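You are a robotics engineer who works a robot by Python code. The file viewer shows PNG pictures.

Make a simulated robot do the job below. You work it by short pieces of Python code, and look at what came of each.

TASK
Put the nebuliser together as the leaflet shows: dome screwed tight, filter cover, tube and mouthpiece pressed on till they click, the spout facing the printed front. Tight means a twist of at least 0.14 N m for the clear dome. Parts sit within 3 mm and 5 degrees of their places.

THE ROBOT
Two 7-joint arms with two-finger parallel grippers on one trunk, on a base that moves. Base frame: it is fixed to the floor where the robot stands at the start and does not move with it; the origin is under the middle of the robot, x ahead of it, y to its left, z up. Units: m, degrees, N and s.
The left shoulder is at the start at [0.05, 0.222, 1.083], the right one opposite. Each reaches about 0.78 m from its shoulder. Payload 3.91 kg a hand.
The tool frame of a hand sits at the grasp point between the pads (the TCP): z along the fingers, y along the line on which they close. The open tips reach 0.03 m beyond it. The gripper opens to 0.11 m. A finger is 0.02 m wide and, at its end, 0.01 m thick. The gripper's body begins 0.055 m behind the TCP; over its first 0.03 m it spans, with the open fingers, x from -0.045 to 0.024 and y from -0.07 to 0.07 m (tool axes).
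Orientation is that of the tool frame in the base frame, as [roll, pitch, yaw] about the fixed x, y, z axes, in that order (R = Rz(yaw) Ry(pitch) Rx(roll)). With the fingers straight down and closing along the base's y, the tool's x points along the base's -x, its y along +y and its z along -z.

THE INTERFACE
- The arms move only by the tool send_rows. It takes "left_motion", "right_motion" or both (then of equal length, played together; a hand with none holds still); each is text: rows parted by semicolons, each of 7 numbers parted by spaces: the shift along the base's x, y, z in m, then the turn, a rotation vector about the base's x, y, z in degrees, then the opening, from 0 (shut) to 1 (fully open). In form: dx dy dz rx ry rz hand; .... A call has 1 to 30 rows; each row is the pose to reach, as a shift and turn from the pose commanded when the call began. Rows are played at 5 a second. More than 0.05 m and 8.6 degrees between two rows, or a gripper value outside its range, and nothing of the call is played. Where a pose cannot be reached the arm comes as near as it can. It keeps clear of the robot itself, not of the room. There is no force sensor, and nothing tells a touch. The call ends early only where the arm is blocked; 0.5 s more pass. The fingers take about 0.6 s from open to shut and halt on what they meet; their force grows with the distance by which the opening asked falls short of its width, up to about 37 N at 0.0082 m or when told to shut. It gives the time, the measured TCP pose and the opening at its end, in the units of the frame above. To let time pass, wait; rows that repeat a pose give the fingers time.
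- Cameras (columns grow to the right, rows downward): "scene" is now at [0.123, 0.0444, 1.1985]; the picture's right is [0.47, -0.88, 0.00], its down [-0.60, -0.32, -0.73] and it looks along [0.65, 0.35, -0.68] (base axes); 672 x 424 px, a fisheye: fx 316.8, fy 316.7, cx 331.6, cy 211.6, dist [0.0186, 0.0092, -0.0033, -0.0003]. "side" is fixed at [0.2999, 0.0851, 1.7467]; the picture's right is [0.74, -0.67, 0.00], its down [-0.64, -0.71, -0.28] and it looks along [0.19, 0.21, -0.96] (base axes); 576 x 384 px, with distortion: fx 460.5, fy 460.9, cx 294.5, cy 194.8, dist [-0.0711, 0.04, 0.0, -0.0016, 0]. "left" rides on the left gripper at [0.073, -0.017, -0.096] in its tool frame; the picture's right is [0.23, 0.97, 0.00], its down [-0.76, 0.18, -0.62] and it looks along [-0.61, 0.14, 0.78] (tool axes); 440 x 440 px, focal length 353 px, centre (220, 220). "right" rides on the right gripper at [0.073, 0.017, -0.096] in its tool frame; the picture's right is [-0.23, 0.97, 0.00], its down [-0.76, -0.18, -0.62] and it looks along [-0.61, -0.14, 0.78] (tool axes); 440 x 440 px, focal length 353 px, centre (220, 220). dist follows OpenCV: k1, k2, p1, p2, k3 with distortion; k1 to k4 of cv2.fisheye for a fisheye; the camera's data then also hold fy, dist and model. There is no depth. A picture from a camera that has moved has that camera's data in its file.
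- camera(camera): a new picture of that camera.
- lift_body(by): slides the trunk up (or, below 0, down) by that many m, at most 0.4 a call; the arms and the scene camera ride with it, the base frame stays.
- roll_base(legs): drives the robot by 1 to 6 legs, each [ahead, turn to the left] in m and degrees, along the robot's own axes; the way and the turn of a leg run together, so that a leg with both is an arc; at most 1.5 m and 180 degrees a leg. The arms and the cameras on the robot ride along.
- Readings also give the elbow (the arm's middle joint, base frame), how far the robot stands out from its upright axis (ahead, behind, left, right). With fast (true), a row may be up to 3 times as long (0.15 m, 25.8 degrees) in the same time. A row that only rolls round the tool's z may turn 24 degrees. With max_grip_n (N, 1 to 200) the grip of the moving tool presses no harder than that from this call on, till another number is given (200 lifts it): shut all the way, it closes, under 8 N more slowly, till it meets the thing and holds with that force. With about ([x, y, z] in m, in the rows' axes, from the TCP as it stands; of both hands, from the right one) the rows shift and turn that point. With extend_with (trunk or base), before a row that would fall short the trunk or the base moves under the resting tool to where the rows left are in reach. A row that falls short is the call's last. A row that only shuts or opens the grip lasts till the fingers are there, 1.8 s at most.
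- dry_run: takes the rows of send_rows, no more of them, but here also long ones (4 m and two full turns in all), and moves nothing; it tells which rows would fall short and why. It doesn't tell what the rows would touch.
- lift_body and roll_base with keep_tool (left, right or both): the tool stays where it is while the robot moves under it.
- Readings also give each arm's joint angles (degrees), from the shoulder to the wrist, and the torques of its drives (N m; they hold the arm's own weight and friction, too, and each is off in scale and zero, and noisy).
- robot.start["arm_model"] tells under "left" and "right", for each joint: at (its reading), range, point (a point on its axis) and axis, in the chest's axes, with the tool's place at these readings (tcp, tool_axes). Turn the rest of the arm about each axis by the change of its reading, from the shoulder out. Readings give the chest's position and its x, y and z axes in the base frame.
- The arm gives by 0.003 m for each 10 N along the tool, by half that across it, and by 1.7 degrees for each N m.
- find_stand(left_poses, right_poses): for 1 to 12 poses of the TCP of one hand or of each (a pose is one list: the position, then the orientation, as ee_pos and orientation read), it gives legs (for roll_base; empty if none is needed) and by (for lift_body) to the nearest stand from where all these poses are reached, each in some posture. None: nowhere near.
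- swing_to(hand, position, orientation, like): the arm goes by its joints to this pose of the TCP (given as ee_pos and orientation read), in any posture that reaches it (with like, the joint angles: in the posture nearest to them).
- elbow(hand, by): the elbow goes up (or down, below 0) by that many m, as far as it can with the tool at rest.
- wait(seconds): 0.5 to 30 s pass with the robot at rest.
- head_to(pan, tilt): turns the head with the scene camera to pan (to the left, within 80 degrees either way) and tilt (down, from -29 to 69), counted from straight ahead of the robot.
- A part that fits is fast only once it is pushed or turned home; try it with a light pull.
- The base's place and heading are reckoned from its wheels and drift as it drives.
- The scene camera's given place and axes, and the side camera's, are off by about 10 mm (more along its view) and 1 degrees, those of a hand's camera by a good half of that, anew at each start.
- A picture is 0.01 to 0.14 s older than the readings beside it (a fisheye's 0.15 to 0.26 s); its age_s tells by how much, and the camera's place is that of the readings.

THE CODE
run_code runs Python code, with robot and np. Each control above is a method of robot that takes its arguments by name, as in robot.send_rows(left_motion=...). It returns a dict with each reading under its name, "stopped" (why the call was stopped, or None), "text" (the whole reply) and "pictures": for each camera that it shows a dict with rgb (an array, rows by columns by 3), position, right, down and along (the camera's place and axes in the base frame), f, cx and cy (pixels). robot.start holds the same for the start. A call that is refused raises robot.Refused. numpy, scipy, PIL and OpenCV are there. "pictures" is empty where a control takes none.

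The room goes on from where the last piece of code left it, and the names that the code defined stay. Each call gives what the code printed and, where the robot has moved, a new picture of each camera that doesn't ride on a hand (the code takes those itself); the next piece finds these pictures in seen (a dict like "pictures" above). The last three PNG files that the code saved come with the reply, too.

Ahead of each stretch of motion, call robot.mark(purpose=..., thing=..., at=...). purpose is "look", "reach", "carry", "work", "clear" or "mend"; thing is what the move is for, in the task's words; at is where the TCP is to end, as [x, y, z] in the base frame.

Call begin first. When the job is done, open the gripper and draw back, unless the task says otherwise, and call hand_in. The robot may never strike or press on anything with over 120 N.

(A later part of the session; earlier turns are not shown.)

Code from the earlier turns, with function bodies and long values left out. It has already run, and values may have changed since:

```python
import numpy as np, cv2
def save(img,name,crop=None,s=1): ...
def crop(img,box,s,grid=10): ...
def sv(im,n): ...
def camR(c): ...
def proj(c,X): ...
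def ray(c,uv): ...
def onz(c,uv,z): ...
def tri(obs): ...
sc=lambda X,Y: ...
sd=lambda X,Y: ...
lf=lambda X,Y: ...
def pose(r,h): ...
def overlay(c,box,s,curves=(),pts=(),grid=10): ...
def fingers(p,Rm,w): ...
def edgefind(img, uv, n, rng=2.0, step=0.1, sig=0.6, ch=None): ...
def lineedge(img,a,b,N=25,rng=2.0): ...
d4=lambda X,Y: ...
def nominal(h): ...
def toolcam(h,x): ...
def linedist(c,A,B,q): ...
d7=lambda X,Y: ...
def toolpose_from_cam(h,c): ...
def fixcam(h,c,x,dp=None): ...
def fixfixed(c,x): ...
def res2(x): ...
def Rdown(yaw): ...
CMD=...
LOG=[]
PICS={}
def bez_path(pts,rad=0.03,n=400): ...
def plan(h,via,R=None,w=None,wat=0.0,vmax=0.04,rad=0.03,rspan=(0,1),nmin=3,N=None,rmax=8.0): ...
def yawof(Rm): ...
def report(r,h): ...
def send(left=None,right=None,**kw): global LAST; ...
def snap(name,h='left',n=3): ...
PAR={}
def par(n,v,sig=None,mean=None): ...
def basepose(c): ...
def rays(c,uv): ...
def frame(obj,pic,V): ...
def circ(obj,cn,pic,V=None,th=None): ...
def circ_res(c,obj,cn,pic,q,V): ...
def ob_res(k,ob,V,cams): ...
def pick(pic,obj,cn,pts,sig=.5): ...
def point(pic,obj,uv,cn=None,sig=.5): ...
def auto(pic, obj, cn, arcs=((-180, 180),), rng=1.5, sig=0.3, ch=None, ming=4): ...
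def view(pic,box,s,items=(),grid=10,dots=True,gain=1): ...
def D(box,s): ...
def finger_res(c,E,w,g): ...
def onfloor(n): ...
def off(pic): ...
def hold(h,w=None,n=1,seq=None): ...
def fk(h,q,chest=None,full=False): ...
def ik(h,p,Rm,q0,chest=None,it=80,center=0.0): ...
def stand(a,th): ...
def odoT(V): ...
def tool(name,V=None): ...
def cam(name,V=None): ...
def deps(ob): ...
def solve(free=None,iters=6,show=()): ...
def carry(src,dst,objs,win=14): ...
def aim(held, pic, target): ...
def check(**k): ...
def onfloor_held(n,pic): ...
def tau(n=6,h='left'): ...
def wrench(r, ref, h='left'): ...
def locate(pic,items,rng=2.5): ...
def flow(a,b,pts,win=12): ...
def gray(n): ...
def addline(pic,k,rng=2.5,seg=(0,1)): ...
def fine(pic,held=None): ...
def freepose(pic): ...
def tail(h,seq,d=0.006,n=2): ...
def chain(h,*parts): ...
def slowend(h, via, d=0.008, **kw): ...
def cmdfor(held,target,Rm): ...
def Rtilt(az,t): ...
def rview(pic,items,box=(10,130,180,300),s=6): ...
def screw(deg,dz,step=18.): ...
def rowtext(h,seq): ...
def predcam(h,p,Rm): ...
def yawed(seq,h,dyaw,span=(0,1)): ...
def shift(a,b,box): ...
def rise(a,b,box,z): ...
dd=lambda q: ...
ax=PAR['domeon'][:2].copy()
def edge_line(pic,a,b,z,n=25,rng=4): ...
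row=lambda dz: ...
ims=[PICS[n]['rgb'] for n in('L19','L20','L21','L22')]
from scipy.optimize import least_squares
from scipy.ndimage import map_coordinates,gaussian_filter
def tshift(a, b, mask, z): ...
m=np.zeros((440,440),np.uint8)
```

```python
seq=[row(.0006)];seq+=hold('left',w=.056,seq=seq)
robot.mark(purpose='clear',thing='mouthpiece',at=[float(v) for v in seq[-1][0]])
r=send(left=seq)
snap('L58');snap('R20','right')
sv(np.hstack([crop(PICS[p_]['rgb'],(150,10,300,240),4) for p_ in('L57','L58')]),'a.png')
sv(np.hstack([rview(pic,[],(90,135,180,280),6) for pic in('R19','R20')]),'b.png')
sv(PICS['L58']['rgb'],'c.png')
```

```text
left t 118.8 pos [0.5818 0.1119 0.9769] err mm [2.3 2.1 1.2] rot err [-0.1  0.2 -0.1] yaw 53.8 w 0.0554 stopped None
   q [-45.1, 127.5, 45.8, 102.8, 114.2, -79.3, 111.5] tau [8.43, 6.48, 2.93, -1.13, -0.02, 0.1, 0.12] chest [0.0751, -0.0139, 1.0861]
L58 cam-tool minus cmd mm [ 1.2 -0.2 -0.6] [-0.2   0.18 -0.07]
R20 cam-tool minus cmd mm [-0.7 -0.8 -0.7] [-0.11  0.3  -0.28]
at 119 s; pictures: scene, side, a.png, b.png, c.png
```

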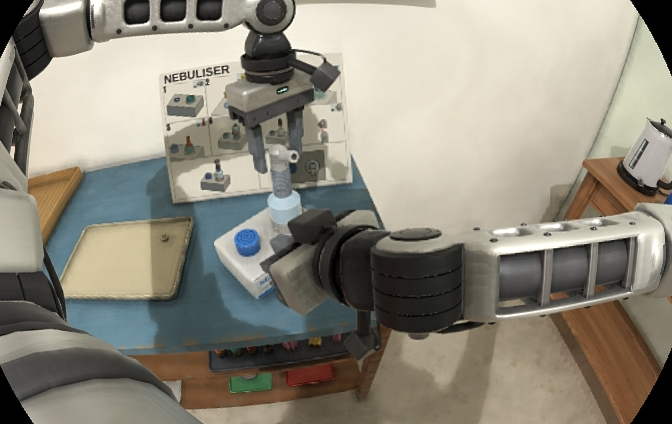

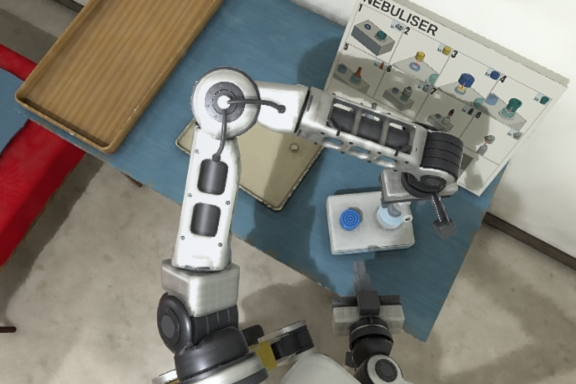

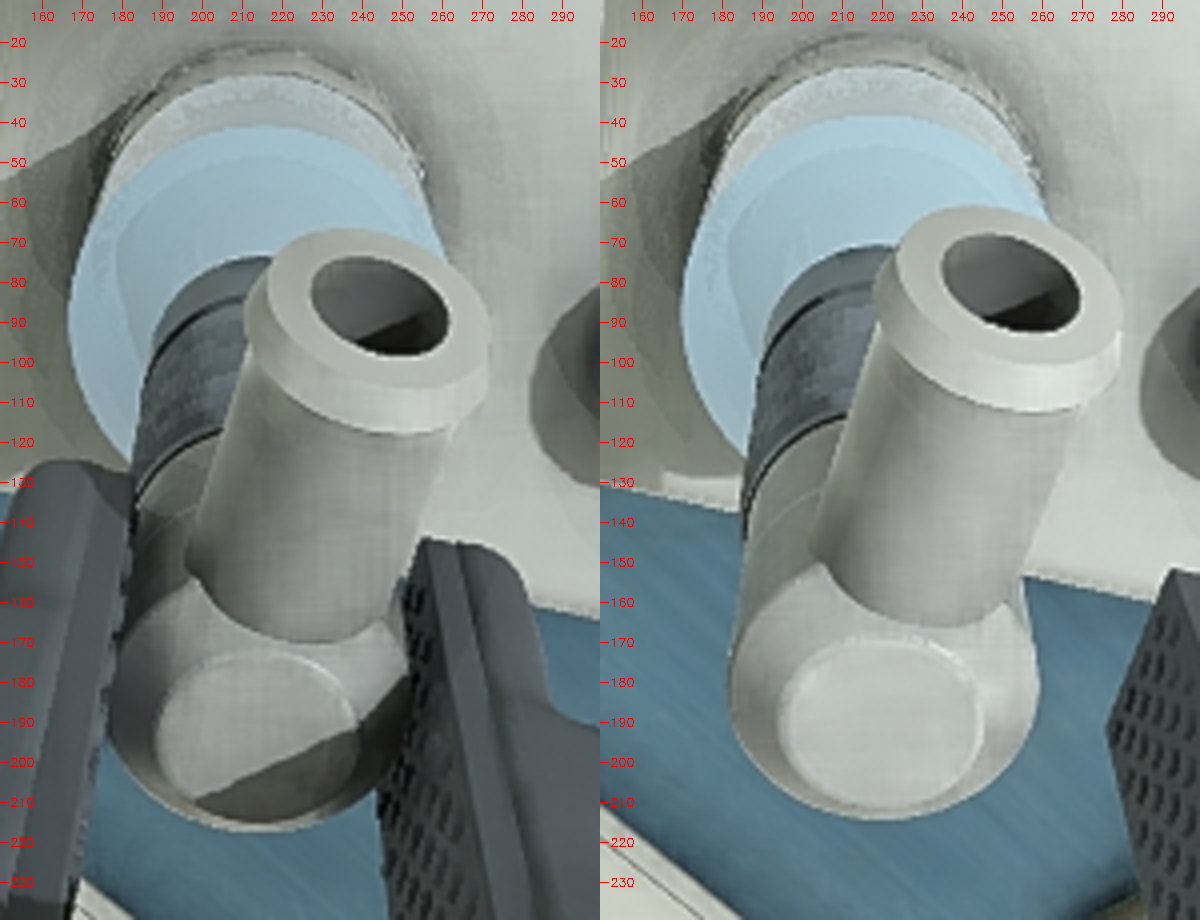

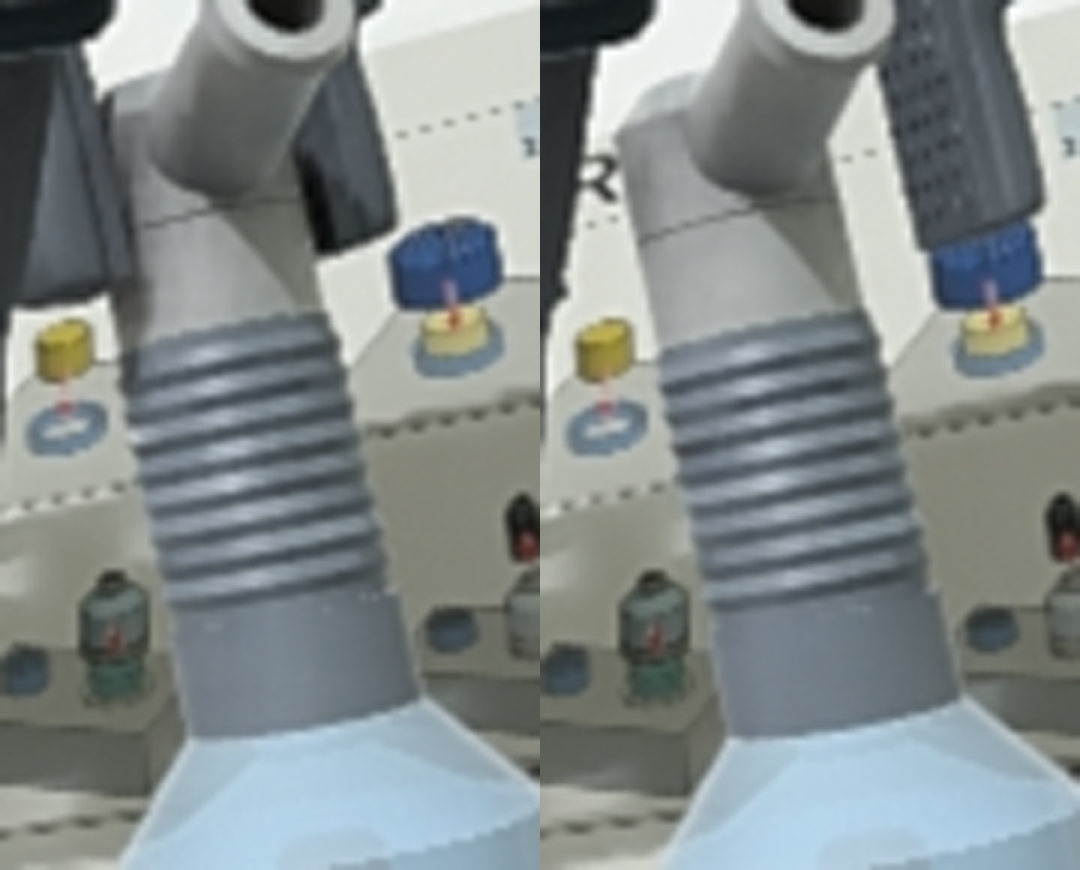

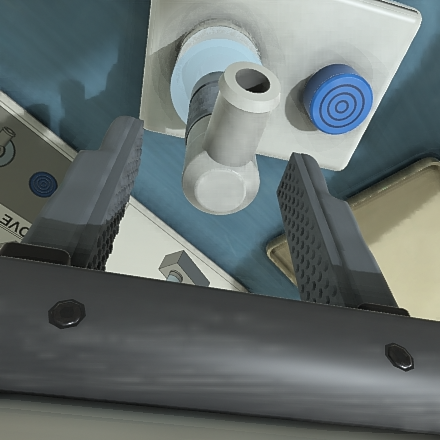

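```python
par('mpon',[ax[0],ax[1],.937],[.003,.003,.0005])
auto('L58','mpon','mp.sh',arcs=((60,300),),rng=3);solve(free=['mpon'],show=['mpon'])
g=gray('L58').astype(float);up=cv2.resize(g[55:115,222:282],None,fx=8,fy=8,interpolation=cv2.INTER_CUBIC)
m=(up<150).astype(np.uint8);n_,lab=cv2.connectedComponents(m);m=(lab==lab[(81-55)*8,(252-222)*8]).astype(np.uint8)
cn=max(cv2.findContours(m,cv2.RETR_EXTERNAL,cv2.CHAIN_APPROX_NONE)[0],key=len)[:,0,:];e=cv2.fitEllipse(((cn+.5)/8-.5+[222,55]).astype(np.float32));print(e)
tip=onz(cam('L58'),np.array(e[0]),PAR['mpon'][2]+.0335);v=tip-PAR['mpon'];hdg=np.degrees(np.arctan2(v[1],v[0]));print('spout',hdg,np.round(v*1e3,1))
print('housing ends',edge_line('L58',(349,160),(416,32),.8215),edge_line('L58',(141,112),(151,5),.8215))
assert abs(hdg+126.5)<2.5
p=CMD['left']['p'].copy();endL=np.array([.50,.29,1.05]);endR=np.array([.41,-.06,.98])
sl=plan('left',[[p[0],p[1],1.055],endL],R=Rdown(30),w=.09,wat=.25,rad=.03,rspan=(.25,1),vmax=.036)
sr=plan('right',[endR],w=.09,wat=.2,N=len(sl))
print(np.round([s[0] for s in sl],3))
check(left=sl,right=sr)
robot.mark(purpose='clear',thing='nebuliser',at=[float(v) for v in endL])
r=send(left=sl,right=sr)
snap('L59');snap('R21','right');snap('side10','side');snap('scene10','scene')
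sv(np.hstack([PICS['L59']['rgb'],PICS['R21']['rgb'][::-1,::-1]]),'a.png')
sv(crop(PICS['side10']['rgb'],(310,170,440,270),7),'b.png');sv(crop(PICS['scene10']['rgb'],(150,40,370,320),4,20),'c.png')
```

```text
cost 50.9 worst [(('L58', 'mpon', 'mp.sh'), 11.5)]
  mpon [578.5 109.6 937.9] +- [0.1 0.2 0.3]
((252.29788208007812, 80.4939193725586), (22.476625442504883, 36.503883361816406), 111.36961364746094)
spout -126.96862493578737 [-22.1 -29.4  33.5]
housing ends (np.float64(53.5), array([0.4813, 0.1765]), 25, np.float64(0.08)) (np.float64(53.39), array([0.6224, 0.088 ]), 25, np.float64(0.09))
[[0.58  0.11  0.981]
 [0.58  0.11  0.998]
 [0.58  0.11  1.025]
 [0.573 0.124 1.052]
 [0.56  0.154 1.054]
 [0.547 0.184 1.053]
 [0.533 0.214 1.052]
 [0.52  0.245 1.051]
 [0.509 0.27  1.051]
 [0.502 0.285 1.05 ]
 [0.5   0.29  1.05 ]]
left t 122.0 pos [0.4992 0.2912 1.0512] err mm [-0.8  1.2  1.2] rot err [-0.17 -0.1  -0.2 ] yaw 29.8 w 0.09 stopped None
   q [39.0, 98.7, -12.4, 113.4, 108.0, -111.3, 73.0] tau [3.35, 11.08, 3.33, -0.7, 0.11, 0.04, 0.02] chest [0.0752, -0.0139, 1.0855]
right t 122.0 pos [ 0.4103 -0.06    0.9806] err mm [0.3 0.  0.6] rot err [ 0.16 -0.27  0.03] yaw 50.2 w 0.0897 stopped None
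   q [102.7, 31.4, -102.8, 134.1, -136.5, 35.0, -117.9] tau [11.19, -0.5, 3.97, -0.69, -0.24, -0.45, -0.11] chest [0.0752, -0.0139, 1.0855]
L59 cam-tool minus cmd mm [-2.1  0.8  0.2] [-0.09  0.04 -0.03]
R21 cam-tool minus cmd mm [0.2 0.2 0.1] [-0.05 -0.18 -0.2 ]
at 122 s; pictures: scene, side, a.png, b.png, c.png
```

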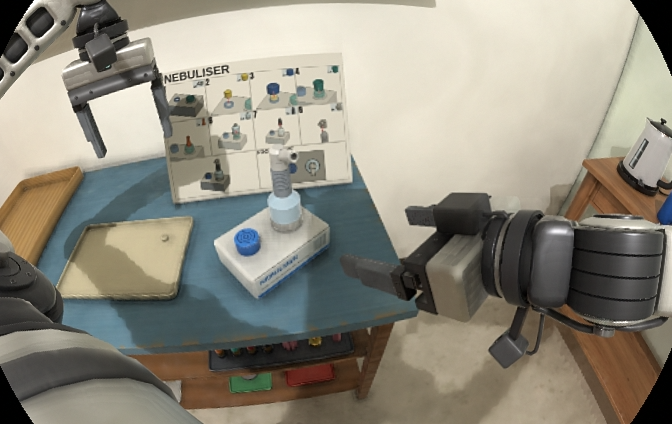

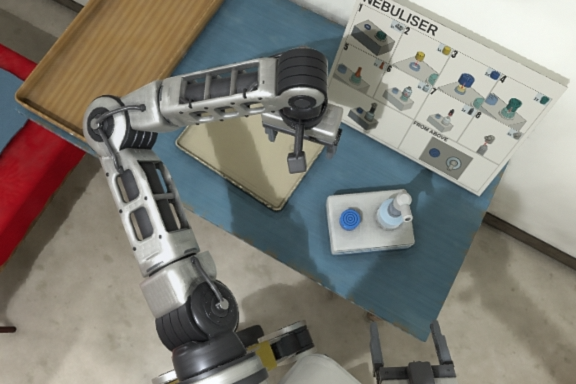

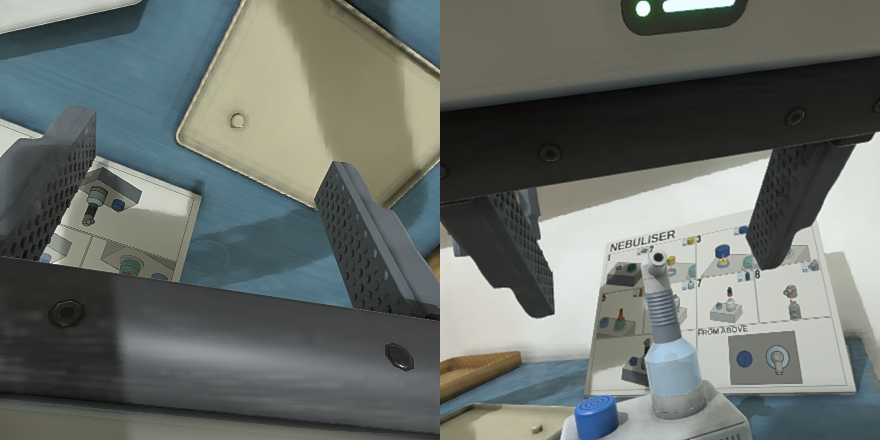

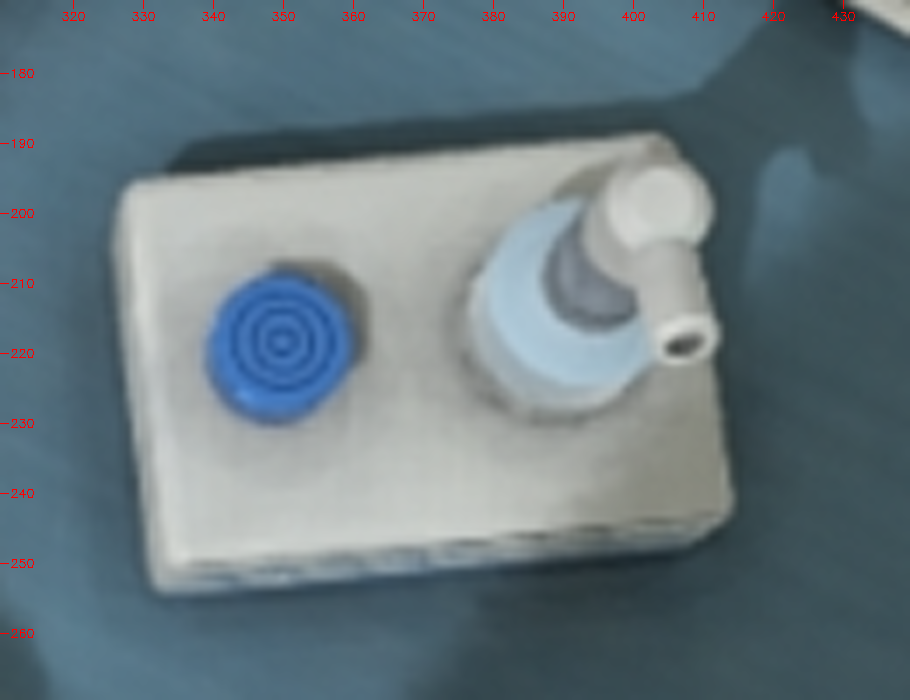

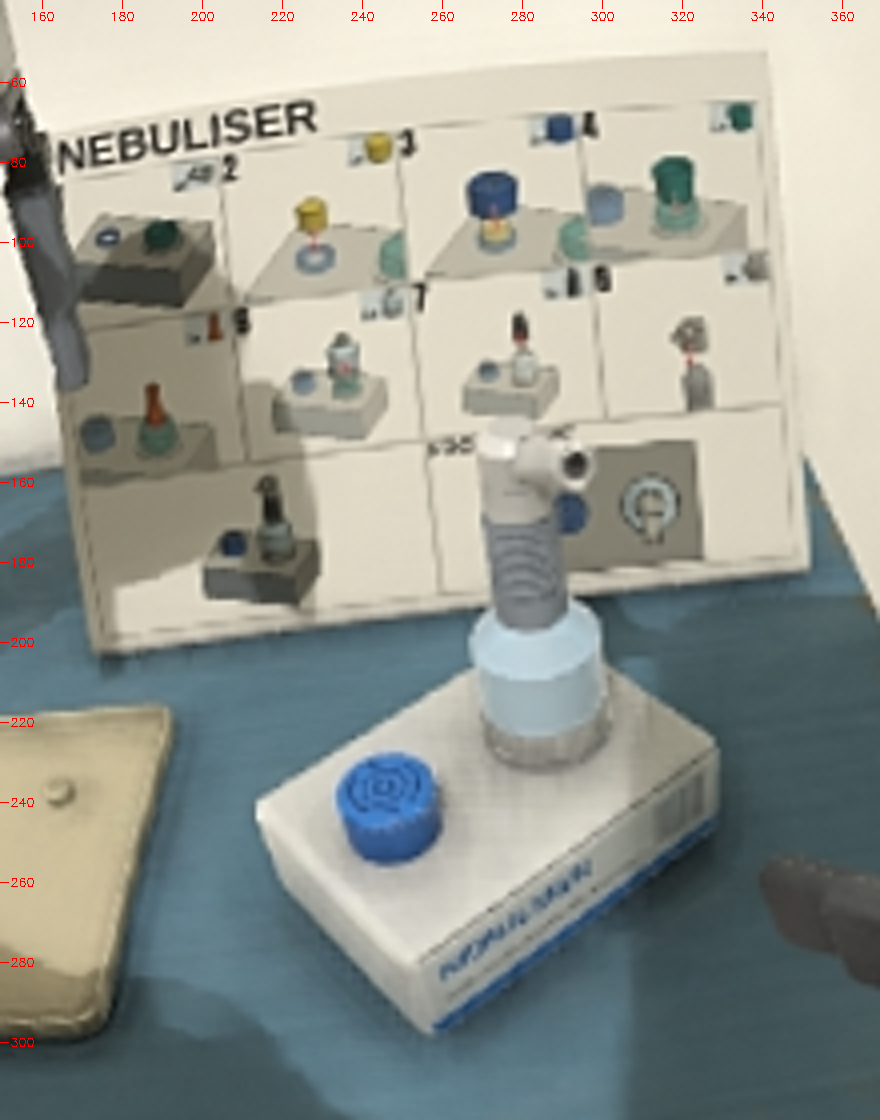

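```python
c=cam('side10');a=onz(c,np.array([403.8,198.3]),.971);b=onz(c,np.array([407.1,218.4]),.971);v=b-a;print('side view spout',np.degrees(np.arctan2(v[1],v[0])),np.round(a,4),np.round(v*1e3,1))
print('housing',edge_line('side10',(332,195),(398,189.5),.8215,rng=2))
sv(rview('R21',[],(180,0,340,210),5),'a.png')
sv(rview('R20',[],(60,0,290,170),4),'b.png')
```

```text
side view spout -126.37578054652383 [0.5781 0.1096 0.971 ] [-21.5 -29.2   0. ]
housing (np.float64(143.23), array([0.5809, 0.1797]), 25, np.float64(0.21))
at 122 s; pictures: a.png, b.png
```

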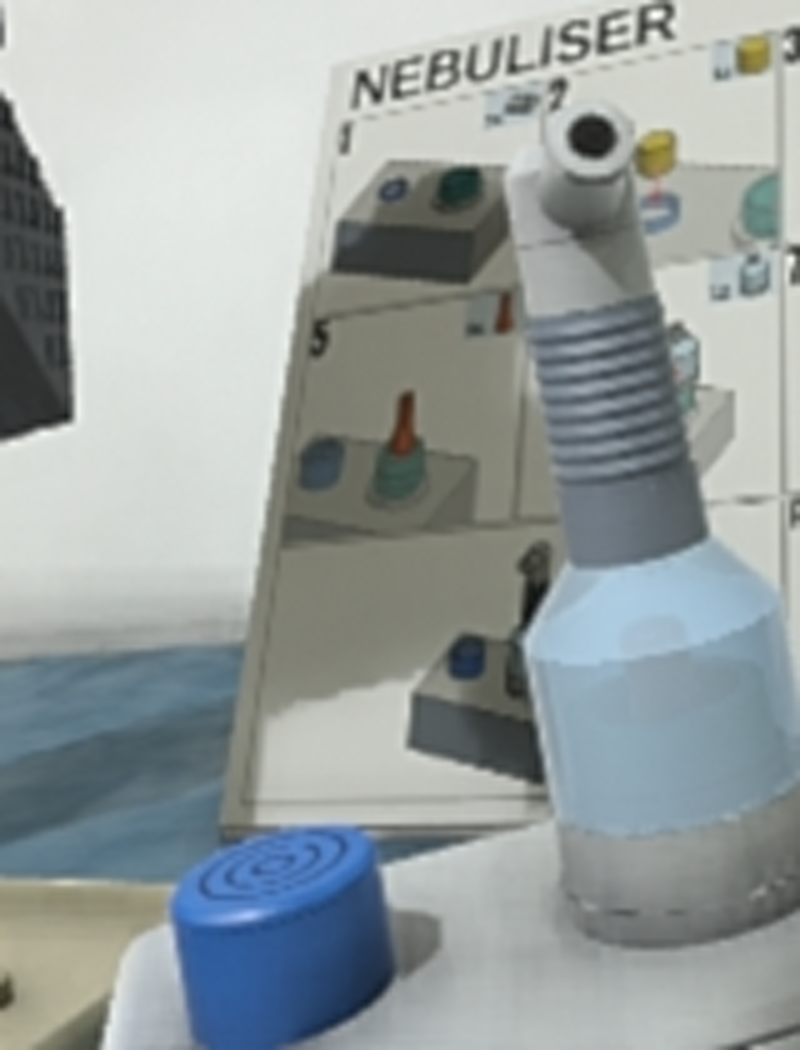

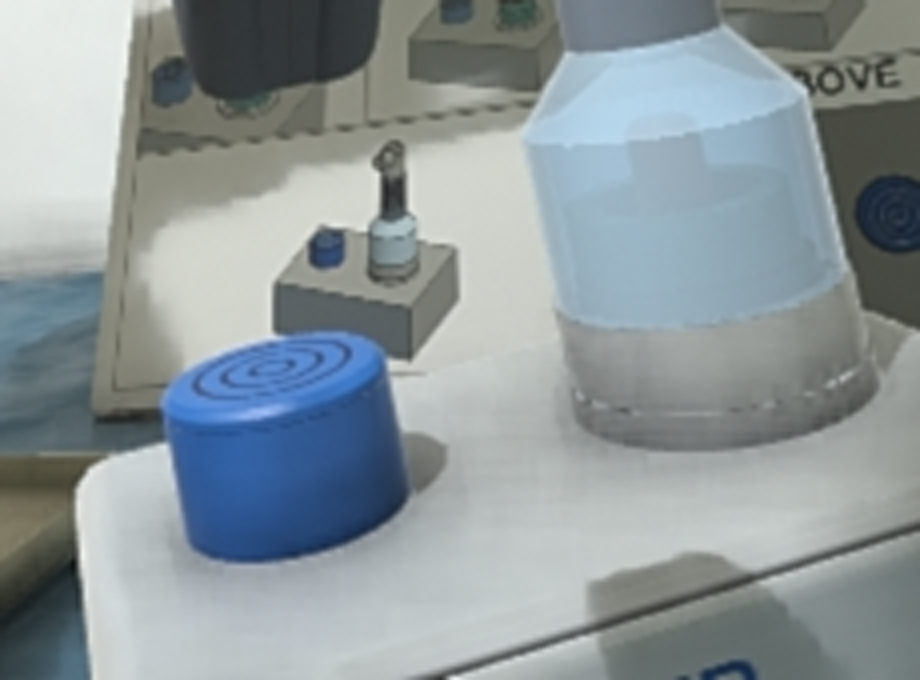

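Request:
hand_in()

```text
Handed in.
```

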